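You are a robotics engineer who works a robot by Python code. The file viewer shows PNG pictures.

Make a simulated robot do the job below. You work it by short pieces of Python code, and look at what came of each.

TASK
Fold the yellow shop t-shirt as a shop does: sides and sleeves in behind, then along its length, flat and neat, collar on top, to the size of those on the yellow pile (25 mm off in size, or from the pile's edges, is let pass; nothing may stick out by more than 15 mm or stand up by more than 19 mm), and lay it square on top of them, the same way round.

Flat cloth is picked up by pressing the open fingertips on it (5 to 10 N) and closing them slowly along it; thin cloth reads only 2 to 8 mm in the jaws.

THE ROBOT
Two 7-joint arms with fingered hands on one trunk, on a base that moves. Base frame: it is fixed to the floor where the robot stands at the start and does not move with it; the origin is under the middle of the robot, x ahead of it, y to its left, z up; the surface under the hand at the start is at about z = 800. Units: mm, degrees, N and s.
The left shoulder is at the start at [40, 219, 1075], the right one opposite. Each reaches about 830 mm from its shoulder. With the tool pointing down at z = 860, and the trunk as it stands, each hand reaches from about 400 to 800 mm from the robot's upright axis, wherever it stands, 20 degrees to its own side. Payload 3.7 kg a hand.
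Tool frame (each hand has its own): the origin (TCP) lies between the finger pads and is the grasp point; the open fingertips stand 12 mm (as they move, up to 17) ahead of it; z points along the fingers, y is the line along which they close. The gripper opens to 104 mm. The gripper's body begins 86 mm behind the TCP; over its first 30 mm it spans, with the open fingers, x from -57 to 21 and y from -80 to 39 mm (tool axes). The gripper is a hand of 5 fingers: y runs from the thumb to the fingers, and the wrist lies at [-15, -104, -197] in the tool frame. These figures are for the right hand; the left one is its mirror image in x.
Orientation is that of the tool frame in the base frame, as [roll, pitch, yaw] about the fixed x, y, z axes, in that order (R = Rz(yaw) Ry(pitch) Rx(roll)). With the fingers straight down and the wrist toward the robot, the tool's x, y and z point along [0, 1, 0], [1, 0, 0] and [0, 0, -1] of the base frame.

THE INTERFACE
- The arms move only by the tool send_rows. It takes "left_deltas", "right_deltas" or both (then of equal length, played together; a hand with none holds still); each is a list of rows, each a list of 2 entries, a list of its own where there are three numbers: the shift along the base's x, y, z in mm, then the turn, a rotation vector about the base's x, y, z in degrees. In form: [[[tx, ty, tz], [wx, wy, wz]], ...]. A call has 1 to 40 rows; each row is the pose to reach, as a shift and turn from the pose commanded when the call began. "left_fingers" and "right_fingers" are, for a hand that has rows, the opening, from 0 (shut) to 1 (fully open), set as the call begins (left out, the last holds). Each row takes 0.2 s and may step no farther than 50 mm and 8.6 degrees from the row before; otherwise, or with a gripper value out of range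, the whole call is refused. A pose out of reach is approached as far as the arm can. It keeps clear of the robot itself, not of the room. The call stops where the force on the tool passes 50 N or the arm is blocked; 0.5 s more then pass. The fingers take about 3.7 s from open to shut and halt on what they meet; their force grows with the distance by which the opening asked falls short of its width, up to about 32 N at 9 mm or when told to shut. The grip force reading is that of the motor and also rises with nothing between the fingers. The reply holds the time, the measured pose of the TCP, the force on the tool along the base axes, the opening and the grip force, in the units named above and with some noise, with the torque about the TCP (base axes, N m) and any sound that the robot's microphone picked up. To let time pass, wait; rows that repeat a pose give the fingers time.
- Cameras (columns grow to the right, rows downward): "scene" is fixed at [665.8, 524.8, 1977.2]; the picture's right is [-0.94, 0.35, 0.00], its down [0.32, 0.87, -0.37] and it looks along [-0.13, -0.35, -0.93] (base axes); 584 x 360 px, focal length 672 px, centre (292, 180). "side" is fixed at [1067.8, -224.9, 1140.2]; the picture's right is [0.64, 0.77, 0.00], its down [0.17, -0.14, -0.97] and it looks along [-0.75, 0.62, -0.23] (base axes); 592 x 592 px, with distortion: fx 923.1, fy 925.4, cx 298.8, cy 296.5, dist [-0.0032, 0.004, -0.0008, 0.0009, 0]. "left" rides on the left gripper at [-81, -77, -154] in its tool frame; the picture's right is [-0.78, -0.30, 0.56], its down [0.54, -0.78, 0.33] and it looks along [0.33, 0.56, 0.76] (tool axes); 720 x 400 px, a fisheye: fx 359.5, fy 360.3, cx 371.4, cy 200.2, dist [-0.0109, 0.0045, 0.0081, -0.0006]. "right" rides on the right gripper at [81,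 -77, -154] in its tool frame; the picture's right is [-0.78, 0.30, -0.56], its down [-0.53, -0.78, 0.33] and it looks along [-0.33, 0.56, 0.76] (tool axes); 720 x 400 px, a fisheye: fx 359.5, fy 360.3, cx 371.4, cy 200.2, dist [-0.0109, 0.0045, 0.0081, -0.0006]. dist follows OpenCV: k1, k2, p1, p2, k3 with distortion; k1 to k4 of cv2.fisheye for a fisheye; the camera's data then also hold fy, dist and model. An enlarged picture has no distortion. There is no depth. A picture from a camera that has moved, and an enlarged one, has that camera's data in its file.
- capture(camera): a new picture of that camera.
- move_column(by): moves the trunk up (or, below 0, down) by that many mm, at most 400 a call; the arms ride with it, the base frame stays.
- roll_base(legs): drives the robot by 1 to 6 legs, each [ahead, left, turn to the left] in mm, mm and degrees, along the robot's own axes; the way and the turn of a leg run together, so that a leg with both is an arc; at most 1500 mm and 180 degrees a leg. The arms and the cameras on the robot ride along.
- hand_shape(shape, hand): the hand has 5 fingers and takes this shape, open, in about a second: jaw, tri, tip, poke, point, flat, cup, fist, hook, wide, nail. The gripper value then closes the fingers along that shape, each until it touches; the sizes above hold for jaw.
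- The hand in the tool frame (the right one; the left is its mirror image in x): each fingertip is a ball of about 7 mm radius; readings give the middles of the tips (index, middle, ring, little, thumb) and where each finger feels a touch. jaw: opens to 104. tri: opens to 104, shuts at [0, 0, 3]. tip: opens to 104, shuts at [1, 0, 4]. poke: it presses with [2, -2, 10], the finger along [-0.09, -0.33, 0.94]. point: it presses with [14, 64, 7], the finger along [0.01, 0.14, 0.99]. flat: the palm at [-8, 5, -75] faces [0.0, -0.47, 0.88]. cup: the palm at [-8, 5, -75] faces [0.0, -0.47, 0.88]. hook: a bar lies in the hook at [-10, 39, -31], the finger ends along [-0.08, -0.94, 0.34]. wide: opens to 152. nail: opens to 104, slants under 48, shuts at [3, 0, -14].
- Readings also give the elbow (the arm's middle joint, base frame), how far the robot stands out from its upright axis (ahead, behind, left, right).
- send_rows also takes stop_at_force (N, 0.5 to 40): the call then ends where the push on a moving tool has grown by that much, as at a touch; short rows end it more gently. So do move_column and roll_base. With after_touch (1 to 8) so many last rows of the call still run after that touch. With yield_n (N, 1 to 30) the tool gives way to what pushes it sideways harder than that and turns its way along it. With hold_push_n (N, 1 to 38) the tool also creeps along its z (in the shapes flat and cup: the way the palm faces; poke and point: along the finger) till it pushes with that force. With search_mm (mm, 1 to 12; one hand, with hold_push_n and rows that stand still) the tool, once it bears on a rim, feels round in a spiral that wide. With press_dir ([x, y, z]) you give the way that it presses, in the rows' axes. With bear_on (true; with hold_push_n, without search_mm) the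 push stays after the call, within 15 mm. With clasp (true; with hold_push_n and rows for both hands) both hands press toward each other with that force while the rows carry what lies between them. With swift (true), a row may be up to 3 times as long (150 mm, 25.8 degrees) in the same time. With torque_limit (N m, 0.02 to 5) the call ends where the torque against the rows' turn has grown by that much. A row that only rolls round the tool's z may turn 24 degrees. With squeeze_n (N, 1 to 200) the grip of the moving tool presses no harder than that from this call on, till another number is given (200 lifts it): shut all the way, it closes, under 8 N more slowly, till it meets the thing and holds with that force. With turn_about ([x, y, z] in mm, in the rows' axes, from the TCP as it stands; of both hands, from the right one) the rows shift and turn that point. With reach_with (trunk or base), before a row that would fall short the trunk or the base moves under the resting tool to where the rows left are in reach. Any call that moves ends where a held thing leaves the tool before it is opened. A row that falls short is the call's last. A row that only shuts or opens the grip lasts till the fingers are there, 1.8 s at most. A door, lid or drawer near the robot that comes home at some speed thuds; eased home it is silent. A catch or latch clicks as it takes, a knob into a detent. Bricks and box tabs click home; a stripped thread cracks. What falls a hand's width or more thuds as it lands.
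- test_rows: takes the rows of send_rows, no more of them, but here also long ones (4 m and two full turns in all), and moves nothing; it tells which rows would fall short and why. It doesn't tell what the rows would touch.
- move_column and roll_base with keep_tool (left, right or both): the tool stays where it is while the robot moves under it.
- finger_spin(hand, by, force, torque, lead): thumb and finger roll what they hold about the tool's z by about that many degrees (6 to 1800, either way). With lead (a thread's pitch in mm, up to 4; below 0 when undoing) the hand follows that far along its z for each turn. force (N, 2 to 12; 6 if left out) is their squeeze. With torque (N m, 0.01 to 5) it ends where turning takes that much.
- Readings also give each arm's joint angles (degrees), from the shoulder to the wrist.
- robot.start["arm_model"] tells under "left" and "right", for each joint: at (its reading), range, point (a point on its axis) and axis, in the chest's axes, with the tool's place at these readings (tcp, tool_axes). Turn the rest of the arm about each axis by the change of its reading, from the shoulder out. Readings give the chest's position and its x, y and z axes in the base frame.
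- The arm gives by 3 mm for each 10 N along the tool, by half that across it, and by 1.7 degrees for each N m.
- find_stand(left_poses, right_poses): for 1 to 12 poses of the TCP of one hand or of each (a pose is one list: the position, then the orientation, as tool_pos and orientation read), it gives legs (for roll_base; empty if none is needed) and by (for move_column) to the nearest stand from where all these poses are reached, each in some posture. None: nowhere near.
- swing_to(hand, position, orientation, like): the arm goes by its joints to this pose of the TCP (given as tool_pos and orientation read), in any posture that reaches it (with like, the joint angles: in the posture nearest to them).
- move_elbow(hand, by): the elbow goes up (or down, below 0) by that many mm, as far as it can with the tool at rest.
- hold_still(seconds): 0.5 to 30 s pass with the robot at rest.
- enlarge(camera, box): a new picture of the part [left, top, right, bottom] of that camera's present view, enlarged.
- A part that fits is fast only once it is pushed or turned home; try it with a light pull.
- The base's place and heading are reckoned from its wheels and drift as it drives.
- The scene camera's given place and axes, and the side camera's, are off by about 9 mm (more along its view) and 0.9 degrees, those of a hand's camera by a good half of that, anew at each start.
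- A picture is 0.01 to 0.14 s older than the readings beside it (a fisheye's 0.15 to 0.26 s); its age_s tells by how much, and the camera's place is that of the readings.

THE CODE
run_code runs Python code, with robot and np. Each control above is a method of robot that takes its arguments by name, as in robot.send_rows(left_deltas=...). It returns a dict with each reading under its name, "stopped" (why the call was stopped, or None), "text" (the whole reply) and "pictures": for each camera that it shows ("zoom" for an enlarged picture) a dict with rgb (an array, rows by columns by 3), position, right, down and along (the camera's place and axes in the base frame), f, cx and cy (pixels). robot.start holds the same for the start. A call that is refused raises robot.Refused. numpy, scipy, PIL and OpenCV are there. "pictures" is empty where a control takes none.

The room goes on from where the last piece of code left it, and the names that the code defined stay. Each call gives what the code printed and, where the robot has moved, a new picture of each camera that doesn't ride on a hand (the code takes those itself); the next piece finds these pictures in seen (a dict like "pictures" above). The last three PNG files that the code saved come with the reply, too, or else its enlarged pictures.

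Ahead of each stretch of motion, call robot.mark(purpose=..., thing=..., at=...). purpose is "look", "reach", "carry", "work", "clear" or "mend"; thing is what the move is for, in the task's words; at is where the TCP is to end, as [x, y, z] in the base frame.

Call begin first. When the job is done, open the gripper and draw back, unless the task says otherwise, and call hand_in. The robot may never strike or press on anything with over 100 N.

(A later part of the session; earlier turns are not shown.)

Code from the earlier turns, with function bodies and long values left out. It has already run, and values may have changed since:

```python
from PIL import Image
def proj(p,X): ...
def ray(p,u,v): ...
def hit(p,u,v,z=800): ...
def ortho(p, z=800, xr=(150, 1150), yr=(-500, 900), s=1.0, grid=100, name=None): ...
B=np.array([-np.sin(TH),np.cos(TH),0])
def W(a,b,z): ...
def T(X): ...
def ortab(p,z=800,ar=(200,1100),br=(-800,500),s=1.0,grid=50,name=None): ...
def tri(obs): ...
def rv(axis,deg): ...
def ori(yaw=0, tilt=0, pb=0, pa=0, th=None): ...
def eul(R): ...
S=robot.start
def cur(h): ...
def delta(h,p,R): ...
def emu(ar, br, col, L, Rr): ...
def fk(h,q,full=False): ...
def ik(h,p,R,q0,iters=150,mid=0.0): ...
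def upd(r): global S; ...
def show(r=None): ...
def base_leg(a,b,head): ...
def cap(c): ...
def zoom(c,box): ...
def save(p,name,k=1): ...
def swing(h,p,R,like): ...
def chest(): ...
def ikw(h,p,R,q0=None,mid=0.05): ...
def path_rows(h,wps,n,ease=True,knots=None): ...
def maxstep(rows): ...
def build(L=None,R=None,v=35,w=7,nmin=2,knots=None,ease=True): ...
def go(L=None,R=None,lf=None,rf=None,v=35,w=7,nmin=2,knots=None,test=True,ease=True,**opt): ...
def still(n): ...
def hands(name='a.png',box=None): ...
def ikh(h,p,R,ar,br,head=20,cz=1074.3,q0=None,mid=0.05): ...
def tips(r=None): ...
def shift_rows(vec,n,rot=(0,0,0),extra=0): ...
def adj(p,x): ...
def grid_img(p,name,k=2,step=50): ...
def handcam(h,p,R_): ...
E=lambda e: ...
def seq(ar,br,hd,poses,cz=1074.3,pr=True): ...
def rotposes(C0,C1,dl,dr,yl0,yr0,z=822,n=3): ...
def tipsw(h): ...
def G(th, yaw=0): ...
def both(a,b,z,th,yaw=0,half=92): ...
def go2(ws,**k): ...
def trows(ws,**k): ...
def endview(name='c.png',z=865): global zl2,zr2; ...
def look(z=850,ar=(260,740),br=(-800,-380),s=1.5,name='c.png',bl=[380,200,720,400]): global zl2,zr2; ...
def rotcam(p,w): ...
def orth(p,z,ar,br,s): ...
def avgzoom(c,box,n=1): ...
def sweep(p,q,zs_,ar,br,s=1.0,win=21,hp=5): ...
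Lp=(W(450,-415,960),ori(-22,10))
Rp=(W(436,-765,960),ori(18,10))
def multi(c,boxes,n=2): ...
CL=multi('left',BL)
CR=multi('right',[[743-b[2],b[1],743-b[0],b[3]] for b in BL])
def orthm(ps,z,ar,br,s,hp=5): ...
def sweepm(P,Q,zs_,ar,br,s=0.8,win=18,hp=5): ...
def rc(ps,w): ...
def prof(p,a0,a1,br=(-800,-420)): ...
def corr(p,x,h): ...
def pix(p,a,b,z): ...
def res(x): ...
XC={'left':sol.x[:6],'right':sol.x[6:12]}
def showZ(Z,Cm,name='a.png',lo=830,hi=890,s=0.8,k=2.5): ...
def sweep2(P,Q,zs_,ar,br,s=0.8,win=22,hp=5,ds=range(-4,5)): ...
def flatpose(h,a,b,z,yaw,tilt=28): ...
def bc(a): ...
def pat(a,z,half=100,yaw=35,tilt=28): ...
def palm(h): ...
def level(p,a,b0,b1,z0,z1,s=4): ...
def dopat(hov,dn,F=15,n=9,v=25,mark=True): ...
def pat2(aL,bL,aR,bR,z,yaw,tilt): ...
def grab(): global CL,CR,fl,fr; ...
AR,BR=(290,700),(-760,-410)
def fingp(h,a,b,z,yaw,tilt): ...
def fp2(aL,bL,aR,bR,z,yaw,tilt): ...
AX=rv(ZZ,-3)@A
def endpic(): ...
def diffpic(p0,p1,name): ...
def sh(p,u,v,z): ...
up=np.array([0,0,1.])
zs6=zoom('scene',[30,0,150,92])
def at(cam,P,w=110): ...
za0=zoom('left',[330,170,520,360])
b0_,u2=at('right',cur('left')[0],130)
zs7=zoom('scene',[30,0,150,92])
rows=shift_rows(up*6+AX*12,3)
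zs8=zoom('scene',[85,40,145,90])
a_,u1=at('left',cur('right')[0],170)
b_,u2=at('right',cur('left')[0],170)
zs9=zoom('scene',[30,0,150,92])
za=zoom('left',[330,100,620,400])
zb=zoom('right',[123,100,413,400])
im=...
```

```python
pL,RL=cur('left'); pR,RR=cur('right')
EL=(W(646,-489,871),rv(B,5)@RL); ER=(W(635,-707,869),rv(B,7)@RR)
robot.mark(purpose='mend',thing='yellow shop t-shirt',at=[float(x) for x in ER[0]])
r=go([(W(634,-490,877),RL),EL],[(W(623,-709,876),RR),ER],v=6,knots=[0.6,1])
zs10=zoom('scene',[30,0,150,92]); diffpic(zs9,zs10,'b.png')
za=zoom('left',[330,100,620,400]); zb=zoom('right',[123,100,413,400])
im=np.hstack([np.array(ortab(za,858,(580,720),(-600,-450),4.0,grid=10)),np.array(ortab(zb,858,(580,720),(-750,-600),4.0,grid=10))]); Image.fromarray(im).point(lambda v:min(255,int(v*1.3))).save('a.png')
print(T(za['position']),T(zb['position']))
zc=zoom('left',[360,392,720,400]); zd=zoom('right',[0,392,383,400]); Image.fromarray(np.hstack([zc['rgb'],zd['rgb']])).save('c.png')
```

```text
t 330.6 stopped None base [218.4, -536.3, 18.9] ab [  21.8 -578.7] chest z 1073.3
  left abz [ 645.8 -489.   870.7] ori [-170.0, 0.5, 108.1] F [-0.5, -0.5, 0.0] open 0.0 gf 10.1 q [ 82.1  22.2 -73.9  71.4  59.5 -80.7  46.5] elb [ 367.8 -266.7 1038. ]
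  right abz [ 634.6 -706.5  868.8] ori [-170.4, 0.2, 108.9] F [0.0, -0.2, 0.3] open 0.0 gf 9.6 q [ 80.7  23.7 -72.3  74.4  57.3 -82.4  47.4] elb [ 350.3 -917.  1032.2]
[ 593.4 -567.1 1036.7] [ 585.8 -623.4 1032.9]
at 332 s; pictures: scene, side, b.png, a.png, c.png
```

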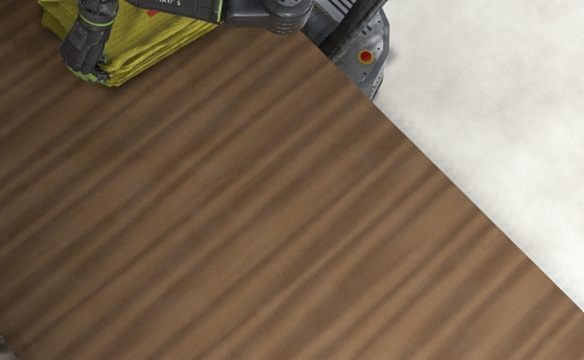

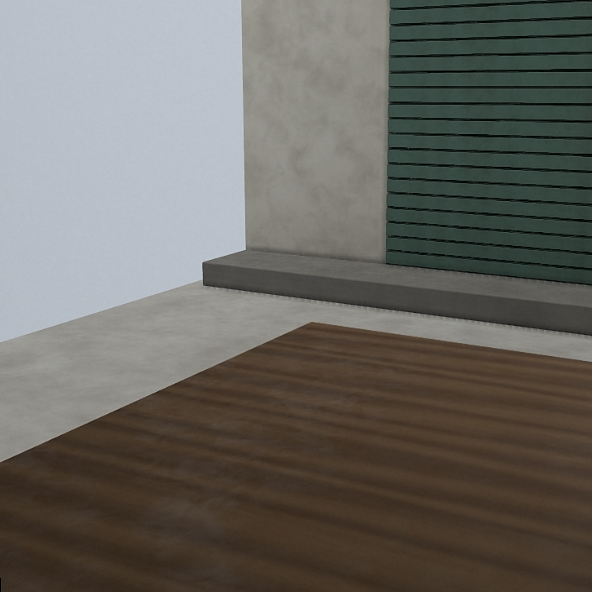

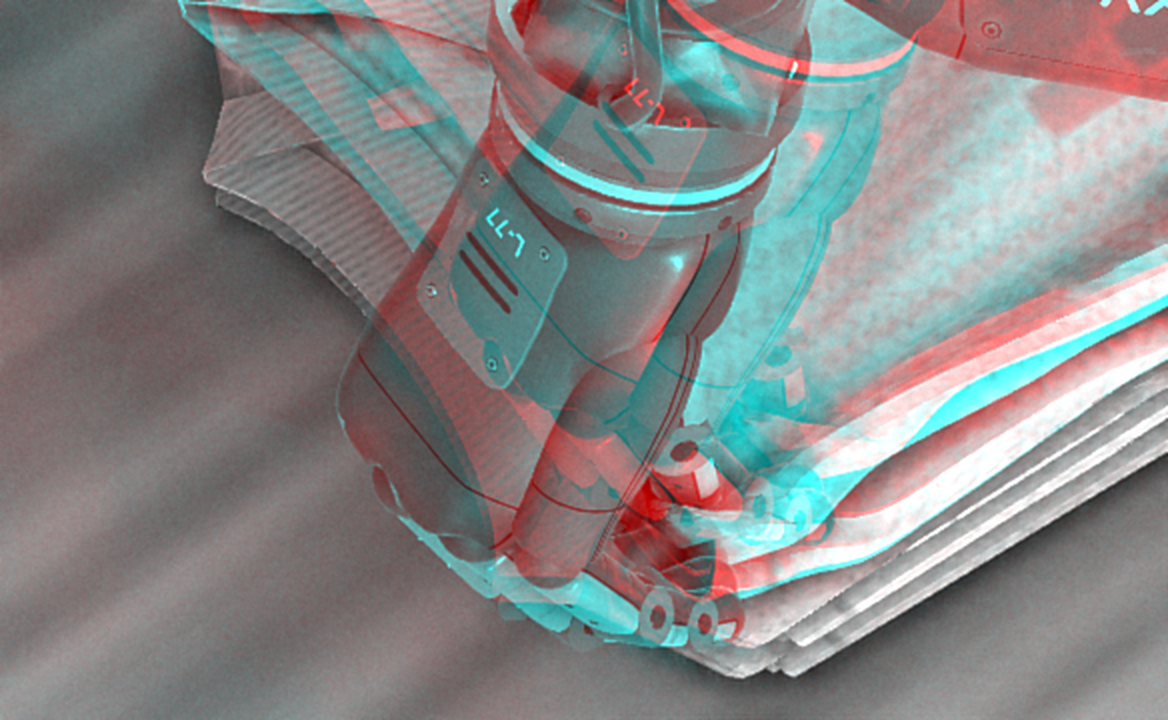

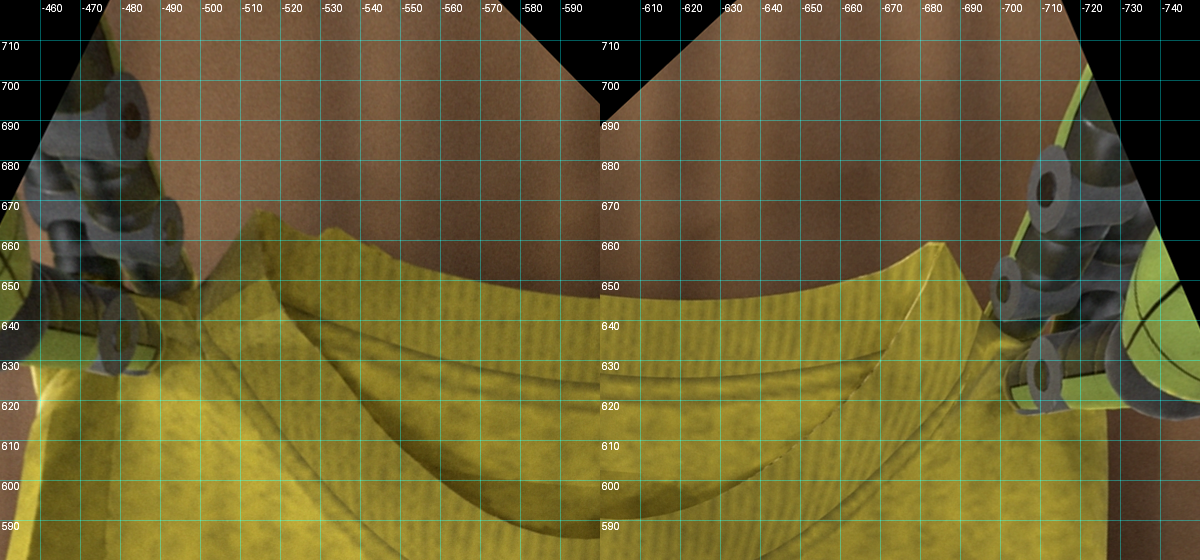

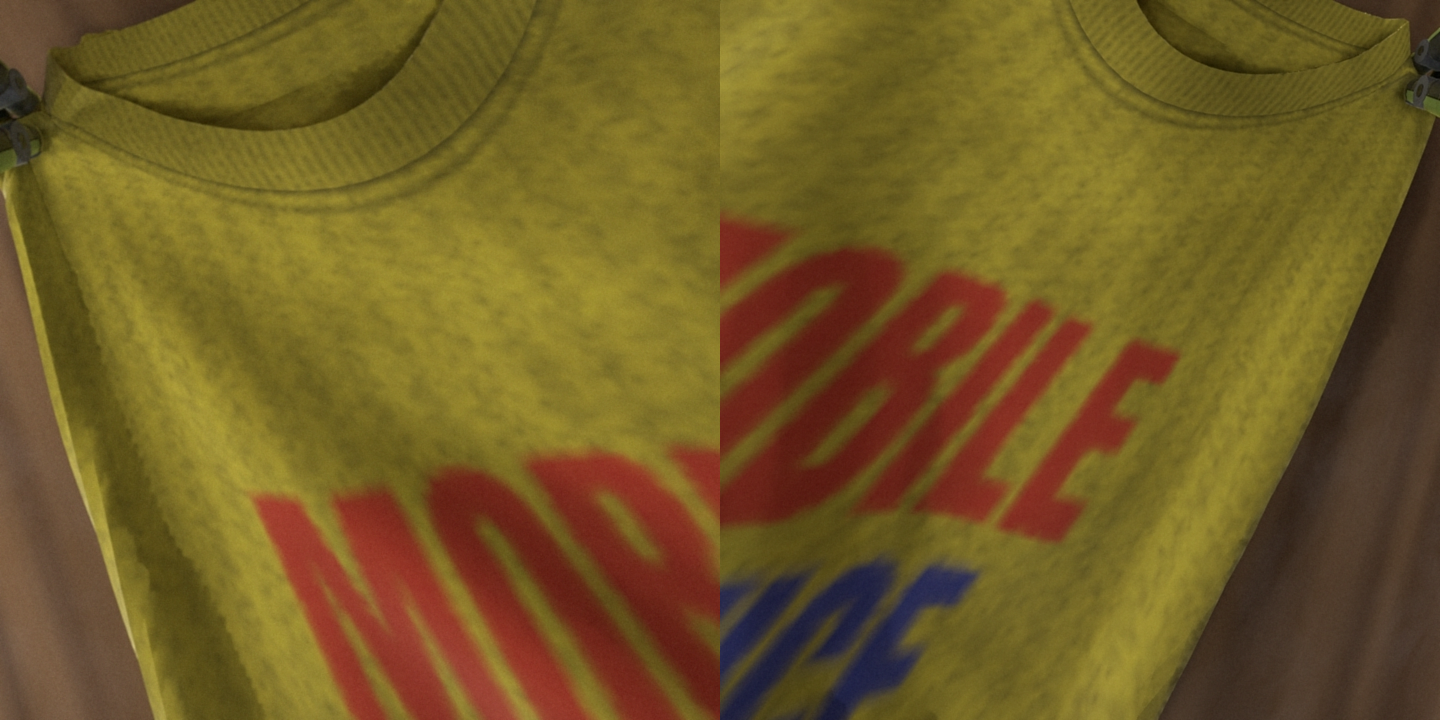

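```python
pL,RL=cur('left'); pR,RR=cur('right')
Ls=[(pL+AX*14,RL),(pL+AX*32+up*3,RL),(W(676,-478,925),ori(-14,4))]
Rs=[(pR+AX*14,RR),(pR+AX*32+up*3,RR),(W(664,-716,925),ori(8,4))]
robot.mark(purpose='clear',thing='yellow shop t-shirt',at=[float(x) for x in Rs[-1][0]])
r=go(Ls,Rs,lf=0.24,rf=0.24,v=20,nmin=11,knots=[0.36,0.62,1],ease=False)
za=avgzoom('left',[390,100,720,400]); zb=avgzoom('right',[23,100,353,400])
Image.fromarray(np.hstack([za['rgb'],zb['rgb']])).save('c.png')
im=np.hstack([np.array(ortab(za,855,(520,720),(-620,-430),3.5,grid=10)),np.array(ortab(zb,855,(520,720),(-760,-570),3.5,grid=10))]); Image.fromarray(im).point(lambda v:min(255,int(v*1.3))).save('a.png')
print(T(za['position']),T(zb['position']))
zs11=zoom('scene',[30,0,150,92]); save(zs11,'b.png',2)
```

```text
t 334.8 stopped None base [218.4, -536.3, 18.9] ab [  21.8 -578.7] chest z 1073.5
  left abz [ 677.3 -477.9  924.6] ori [176.0, -0.3, 95.9] F [0.0, 0.0, -0.2] open 26.0 gf 0.1 q [ 84.1  28.1 -71.9  76.9  57.8 -69.5  35.5] elb [ 358.2 -235.4 1050. ]
  right abz [ 665.4 -715.9  924.5] ori [176.3, 0.2, 117.8] F [0.1, -0.3, 0.0] open 24.2 gf 0.1 q [ 83.1  28.5 -70.4  79.4  54.7 -72.9  40.1] elb [ 340.6 -941.2 1045.9]
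[ 572.  -536.  1072.7] [ 568.2 -647.  1073.1]
at 335 s; pictures: scene, side, c.png, a.png, b.png
```

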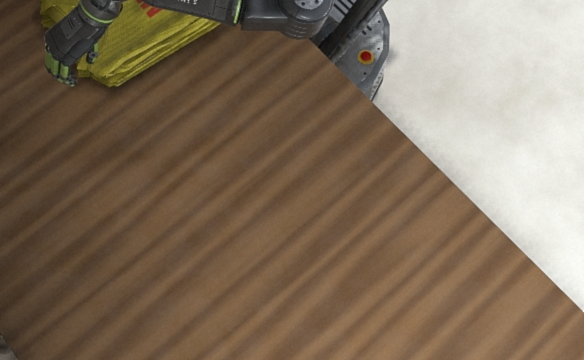

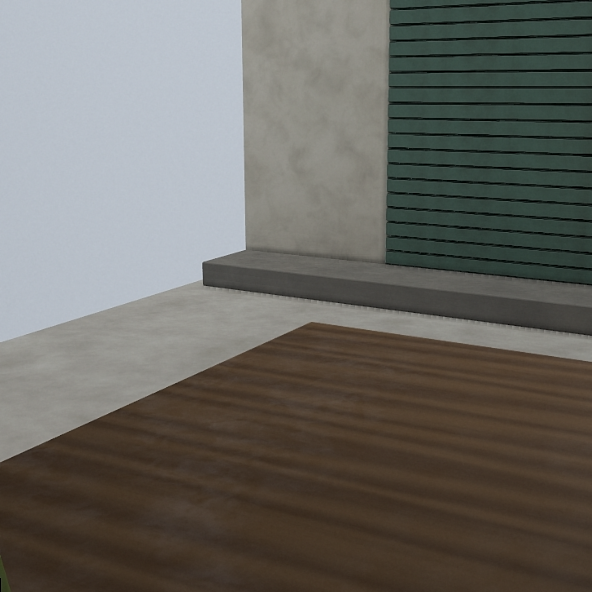

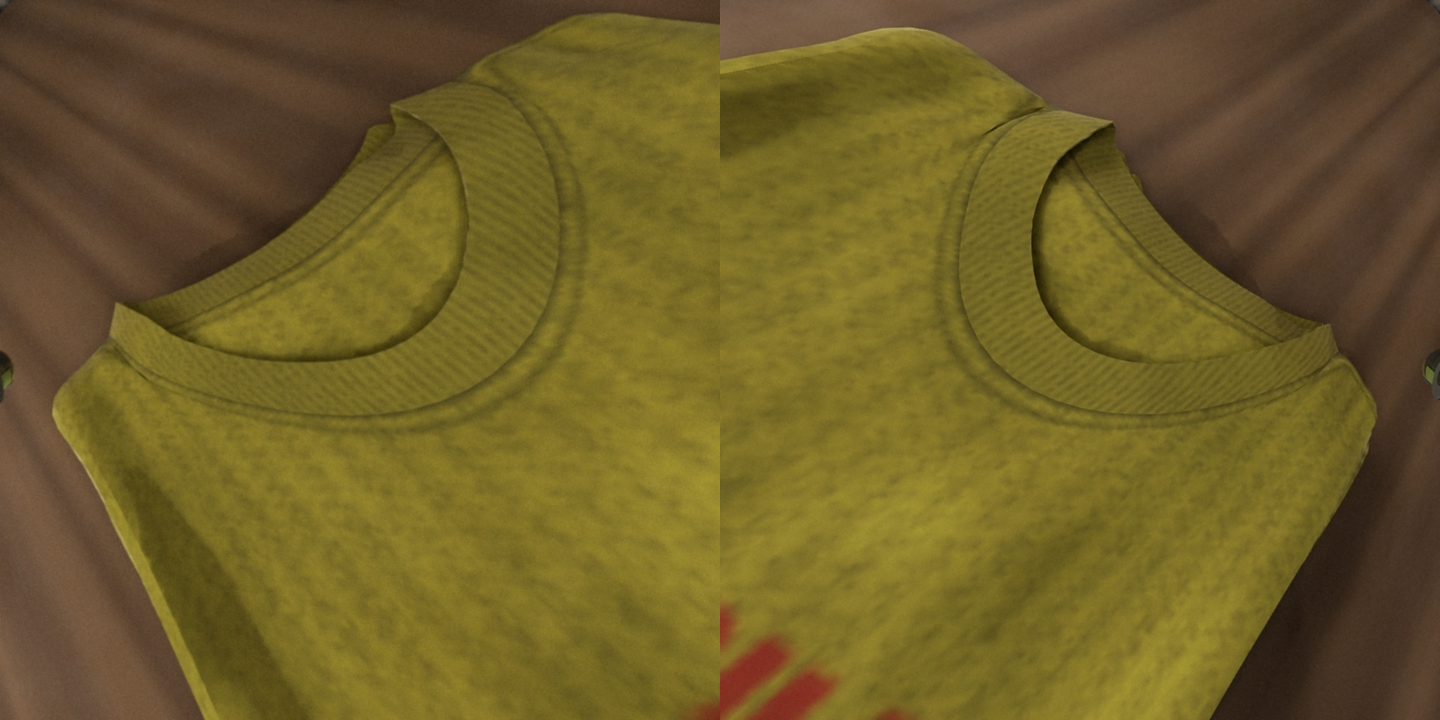

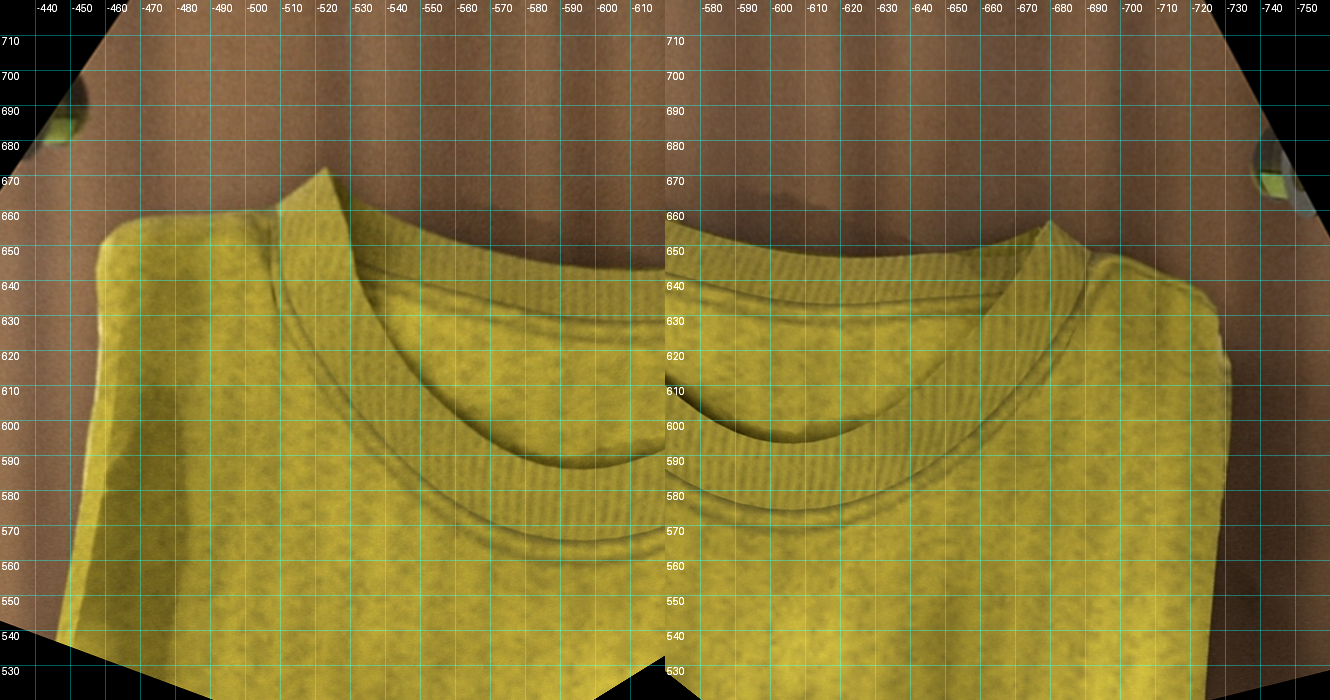

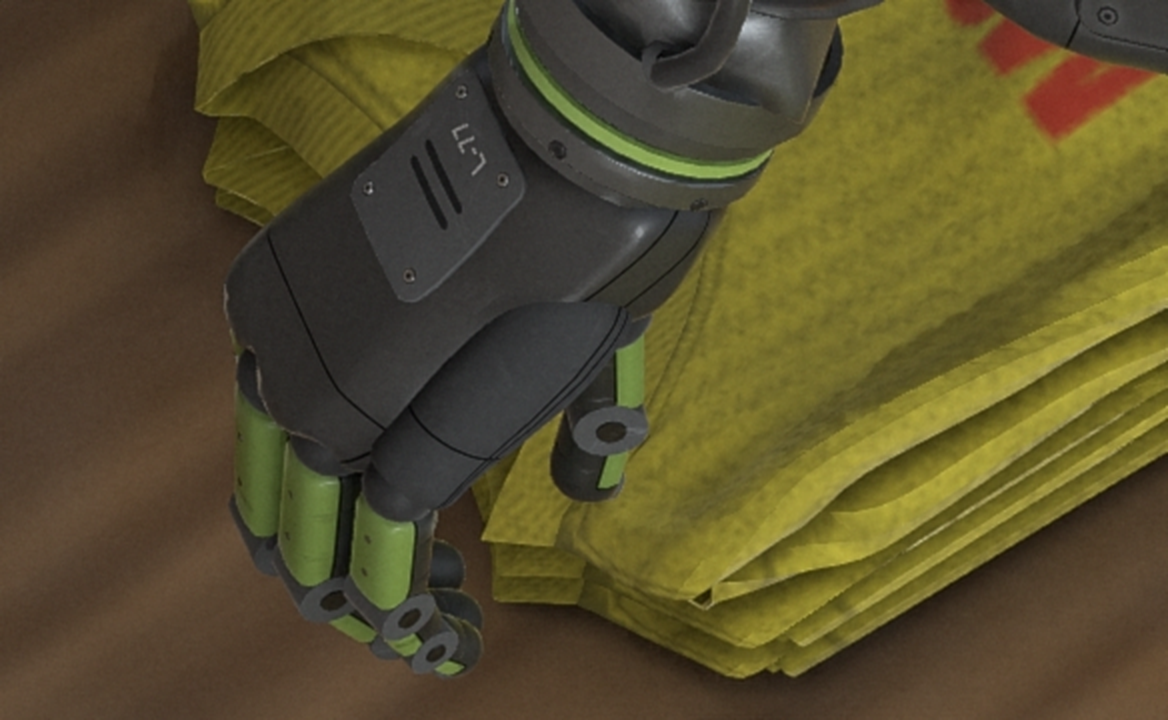

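```python
dn=pat2(549,-468,533,-713,876,14,24.5)
robot.mark(purpose='work',thing='yellow shop t-shirt',at=[float(x) for x in dn[1][0]-up*14])
r=upd(robot.roll_base(legs=[base_leg(-100,-577,18.9)])); show()
r=upd(robot.hand_shape(shape='flat',hand='left')); r=upd(robot.hand_shape(shape='flat',hand='right'))
za=zoom('left',[390,100,720,400]); zb=zoom('right',[23,100,353,400])
im=np.hstack([np.array(ortab(za,855,(400,720),(-620,-420),2.8,grid=20)),np.array(ortab(zb,855,(400,720),(-770,-570),2.8,grid=20))]); Image.fromarray(im).point(lambda v:min(255,int(v*1.3))).save('a.png')
print(T(za['position']),T(zb['position']))
zs12=zoom('scene',[30,0,250,92]); save(zs12,'b.png',2)
```

```text
t 336.7 stopped None base [100.9, -578.9, 18.7] ab [-103.2 -578.5] chest z 1073.5
  left abz [ 555.  -476.9  924.8] ori [176.0, -0.2, 95.9] F [0.2, 0.3, -0.4] open 26.0 gf 0.1 q [ 84.1  28.1 -71.9  76.9  57.8 -69.5  35.6] elb [ 236. -235. 1050.]
  right abz [ 542.4 -714.7  924.9] ori [176.3, 0.2, 117.7] F [0.3, -0.4, 0.0] open 24.2 gf 0.1 q [ 83.   28.5 -70.4  79.5  54.7 -73.   40.2] elb [ 218.6 -940.6 1046. ]
[ 449.7 -535.  1072.7] [ 445.3 -645.5 1073.2]
at 338 s; pictures: scene, side, a.png, b.png
```

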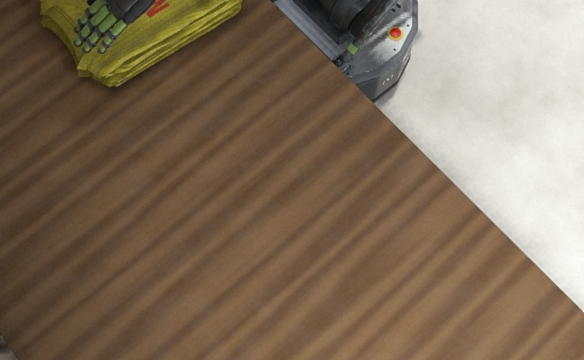

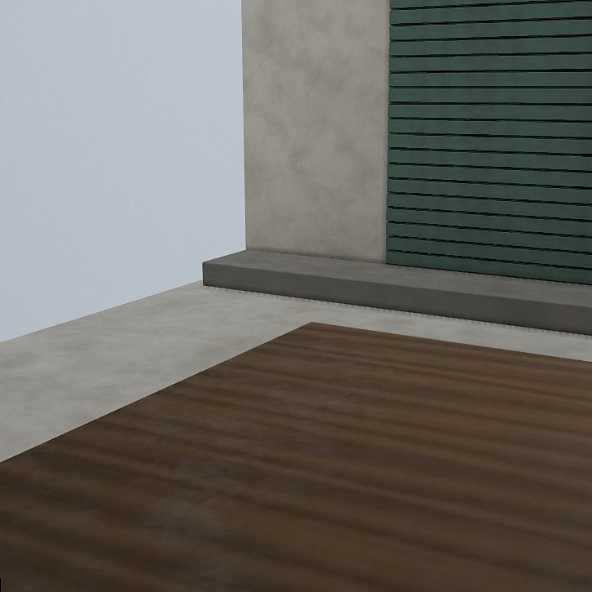

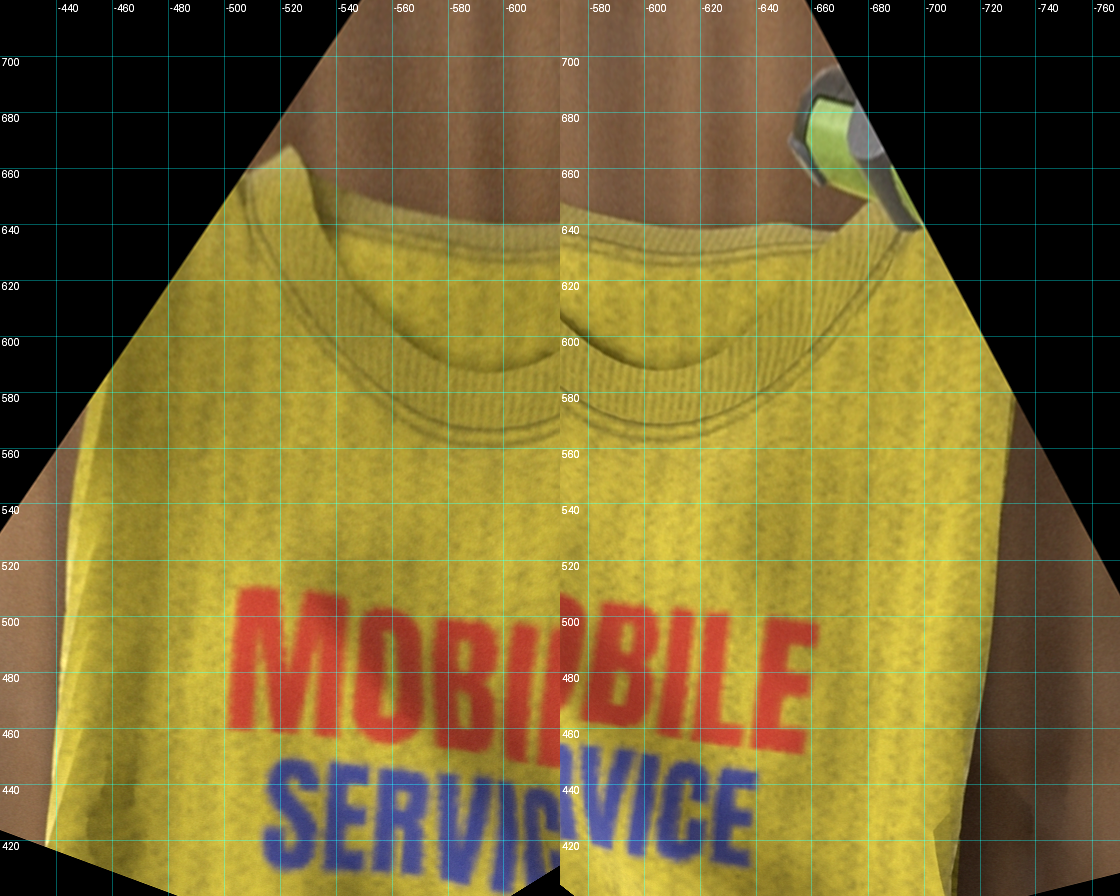

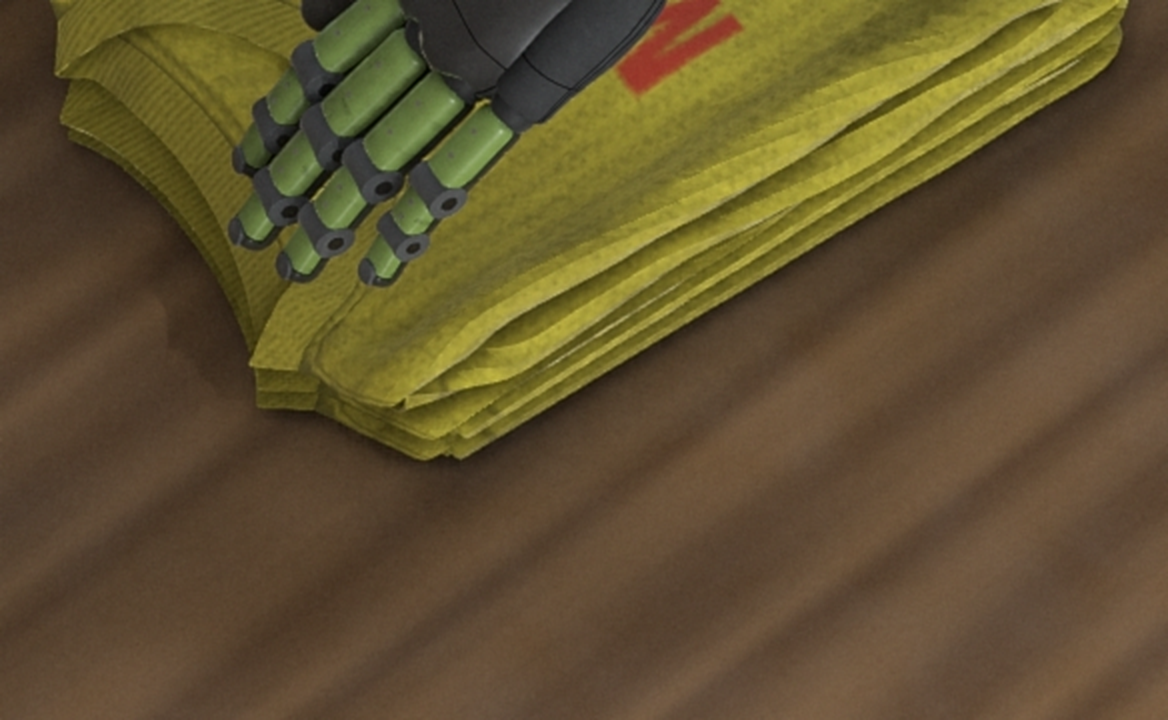

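```python
dopat([pat2(546,-468,530,-713,925,14,20)],dn,F=12,n=9,v=30)
dopat([pat2(545,-467,529,-712,890,14,25),pat2(445,-462,432,-701,900,14,26.5)],pat2(436,-461,424,-699,870,14,27),F=16,n=9)
dopat([pat2(432,-461,420,-699,892,15,27),pat(372,900,103,34,29)],pat(364,870,101,36,30),F=14,n=9)
u=pat(368,900,103,35,28)
robot.mark(purpose='clear',thing='yellow shop t-shirt',at=[float(x) for x in Rp[0]])
r=go([u[0],Lp],[u[1],Rp],v=35,knots=[0.3,1])
grab()
PL=[corr(p,XC['left'],'left') for p in CL]; PR=[corr(p,XC['right'],'right') for p in CR]
Z,D,Cm=sweep2(PL,PR,np.arange(824,896,1.5),AR,BR,ds=range(-10,3))
for a0 in range(640,330,-60): print(a0,[ (int(D[int((AR[1]-a0)*.8),int((BR[1]-b0)*.8)])) for b0 in range(-480,-720,-40)])
showZ(Z,Cm-0.1)
im=np.hstack([np.array(ortab(q,855,(260,740),(-800,-380),1.5)) for q in (PL[3],PR[3])]); Image.fromarray(im).save('c.png')
z=zoom('scene',[30,0,250,92]); save(z,'b.png',2)
```

```text
t 340.9 stopped None base [100.9, -578.8, 18.7] ab [-103.1 -578.4] chest z 1073.4
  left abz [ 572.6 -483.3  806.1] ori [155.7, 0.1, 93.0] F [-0.1, 0.3, -0.4] open 95.9 gf 0.0 q [ 63.6  33.1 -73.   83.6  23.6 -41.   52.9] elb [ 198.3 -209.3  956. ]
  right abz [ 558.1 -700.5  806.8] ori [155.8, 0.0, 121.2] F [0.0, 0.0, 0.5] open 0.0 gf 0.1 q [ 63.   32.8 -73.4  86.9  18.9 -46.6  58.8] elb [ 181.6 -960.   954.2]
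[ 549.2 -466.9  859.9] [ 531.6 -713.2  856.5] [2.3, 1.9, 11.6] [0.5, 0.4, 9.6] None
['left_torque: [-0.42, -0.09, -0.07]', 'right_torque: [0.18, 0.03, -0.03]']
[[643.0, -517.0, 854.0], [659.0, -498.0, 853.0], [657.0, -475.0, 852.0], [639.0, -445.0, 854.0], [591.0, -530.0, 858.0]] [[628.0, -673.0, 851.0], [645.0, -694.0, 850.0], [640.0, -717.0, 850.0], [618.0, -742.0, 852.0], [580.0, -653.0, 855.0]]
t 349.1 stopped None base [101.0, -578.8, 18.7] ab [-103.1 -578.4] chest z 1073.3
  left abz [ 460.7 -476.7  794.1] ori [153.0, -0.9, 93.2] F [1.2, 0.6, 3.5] open 0.0 gf 0.0 q [ 50.4  44.1 -69.8 111.2   6.1 -52.6  65. ] elb [ 140.2 -158.5  926.1]
  right abz [ 450.4 -686.4  793.2] ori [153.9, 0.6, 120.7] F [0.4, -0.4, 1.9] open 0.0 gf 0.0 q [ 52.2  39.9 -72.7 111.8   3.6 -60.7  69.3] elb [ 136.9 -992.6  921.7]
[ 434.2 -461.5  859.2] [ 422.7 -699.6  855.6] [2.9, 0.0, 16.6] [2.0, 0.7, 15.9] None
['left_torque: [-0.36, 0.0, -0.04]', 'right_torque: [0.3, 0.16, -0.09]']
[[528.0, -510.0, 856.0], [545.0, -492.0, 857.0], [543.0, -470.0, 858.0], [525.0, -440.0, 859.0], [478.0, -522.0, 859.0]] [[522.0, -660.0, 853.0], [537.0, -681.0, 853.0], [531.0, -704.0, 854.0], [509.0, -730.0, 853.0], [472.0, -641.0, 854.0]]
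t 355.0 stopped None base [101.0, -578.8, 18.7] ab [-103.1 -578.4] chest z 1074.0
  left abz [ 389.8 -504.3  793.2] ori [151.0, -0.3, 70.9] F [0.7, 0.0, 4.4] open 95.9 gf 0.1 q [ 49.2  53.4 -73.6 118.6  13.3 -31.4  53.8] elb [ 108.9 -121.8  944.9]
  right abz [ 380.8 -657.1  792.6] ori [150.9, 0.6, 142.9] F [0.2, 0.3, 2.3] open 95.9 gf 0.0 q [ 48.9  49.7 -75.  120.9   5.8 -39.9  60.6] elb [   99.8 -1032.5   934. ]
[ 369.7 -478.7  857.3] [ 358.  -679.9  855.1] [2.0, 2.4, 15.0] [2.9, -0.8, 14.4] None
['left_torque: [-0.35, 0.39, -0.16]', 'right_torque: [-0.25, 0.59, 0.09]']
[[437.0, -559.0, 857.0], [462.0, -549.0, 859.0], [466.0, -527.0, 857.0], [462.0, -493.0, 859.0], [386.0, -552.0, 858.0]] [[434.0, -607.0, 856.0], [456.0, -619.0, 856.0], [460.0, -643.0, 856.0], [451.0, -676.0, 856.0], [380.0, -606.0, 856.0]]
t 360.2 stopped None base [100.9, -578.8, 18.7] ab [-103.1 -578.4] chest z 1074.3
  left abz [ 450.1 -414.8  951.4] ori [170.1, -0.3, 88.2] F [0.0, 0.4, -0.2] open 95.9 gf 0.1 q [ 83.   53.  -70.6 109.6  62.7 -66.1  37.8] elb [ 156.  -124.1 1056. ]
  right abz [ 436.3 -765.8  953.1] ori [170.0, 0.3, 128.2] F [0.2, 0.1, 0.2] open 95.9 gf 0.1 q [ 81.9  53.  -69.  111.3  61.5 -67.9  39.6] elb [  134.3 -1046.   1053.2]
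640 [-6, -10, -7, -7, -9, -6]
580 [-5, -5, -6, -6, -7, -7]
520 [-4, -7, -4, -3, -5, -6]
460 [-3, -3, -3, -3, -4, -4]
400 [-1, -2, -2, -2, -2, 2]
340 [-10, 0, 0, 0, -5, -10]
at 360 s; pictures: scene, side, a.png, c.png, b.png
```

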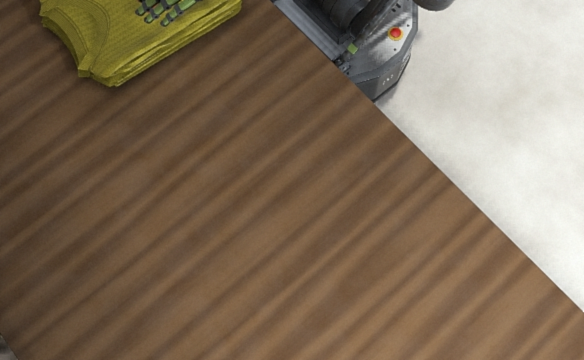

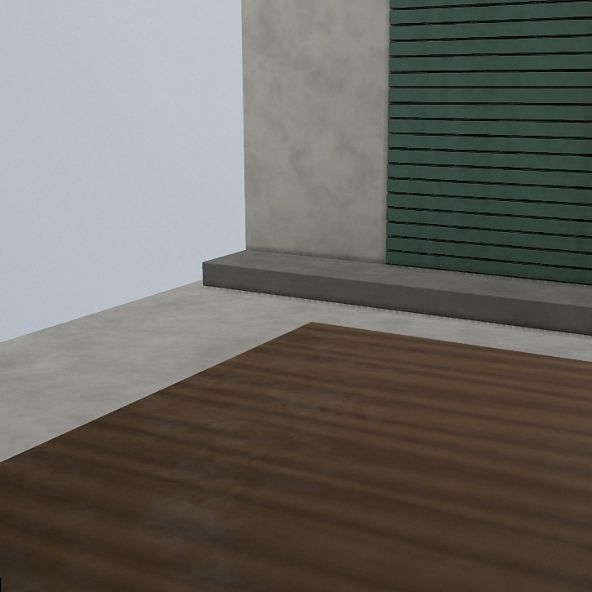

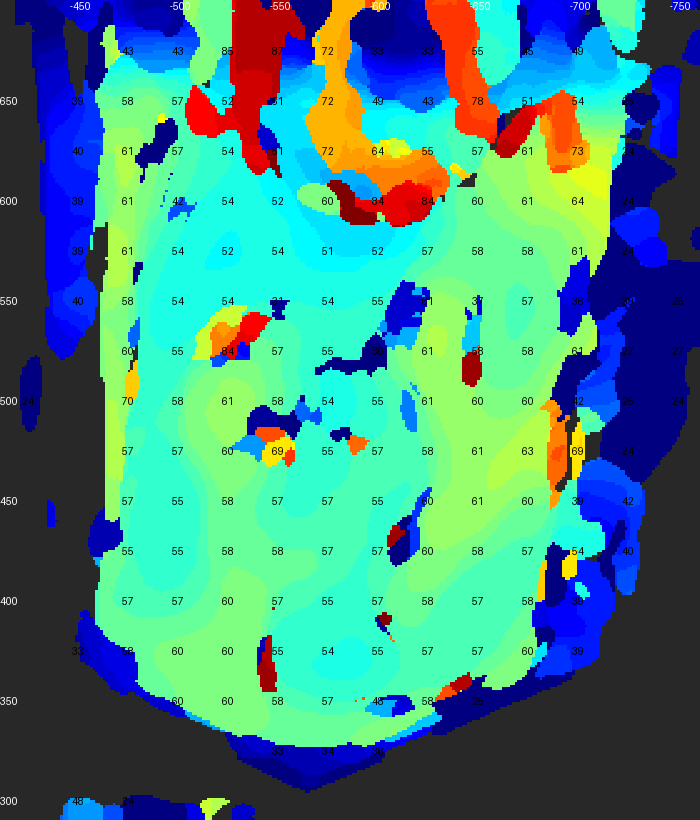

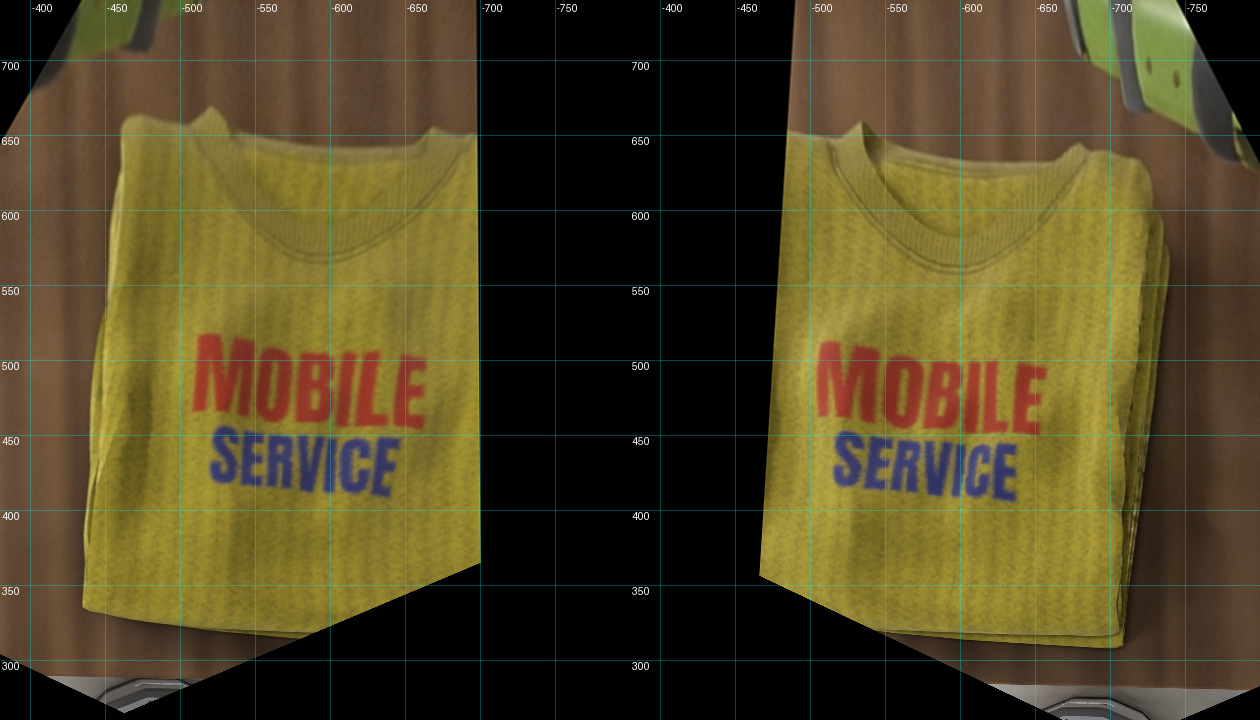

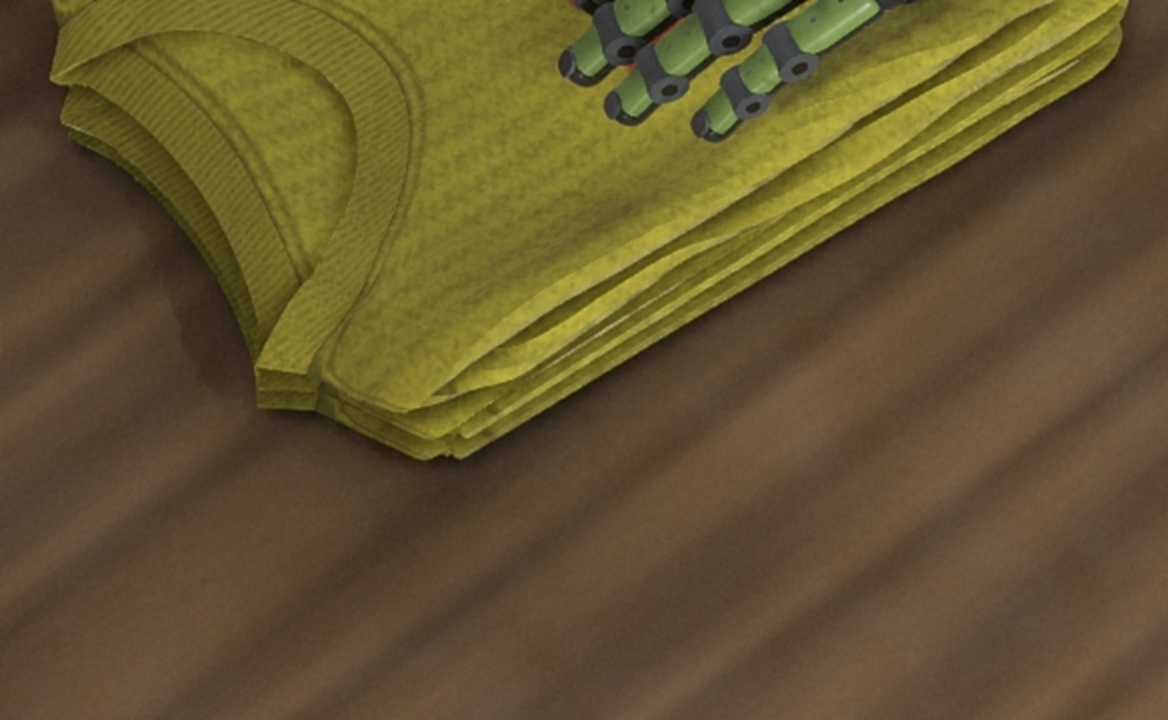

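```python
im=np.hstack([np.array(ortab(PL[3],850,(295,700),(-520,-410),2.6,grid=10)),np.array(ortab(PR[3],850,(295,700),(-770,-660),2.6,grid=10))]); Image.fromarray(im).point(lambda v:min(255,int(v*1.3))).save('b.png')
za=zoom('left',[480,0,720,200]); zb=zoom('right',[130,170,380,400])
Image.fromarray(np.hstack([za['rgb'],zb['rgb']])).point(lambda v:min(255,int(v*1.3))).save('a.png')
zs13=zoom('scene',[30,0,150,92]); save(zs13,'c.png',2)
```

```text
at 360 s; pictures: b.png, a.png, c.png
```

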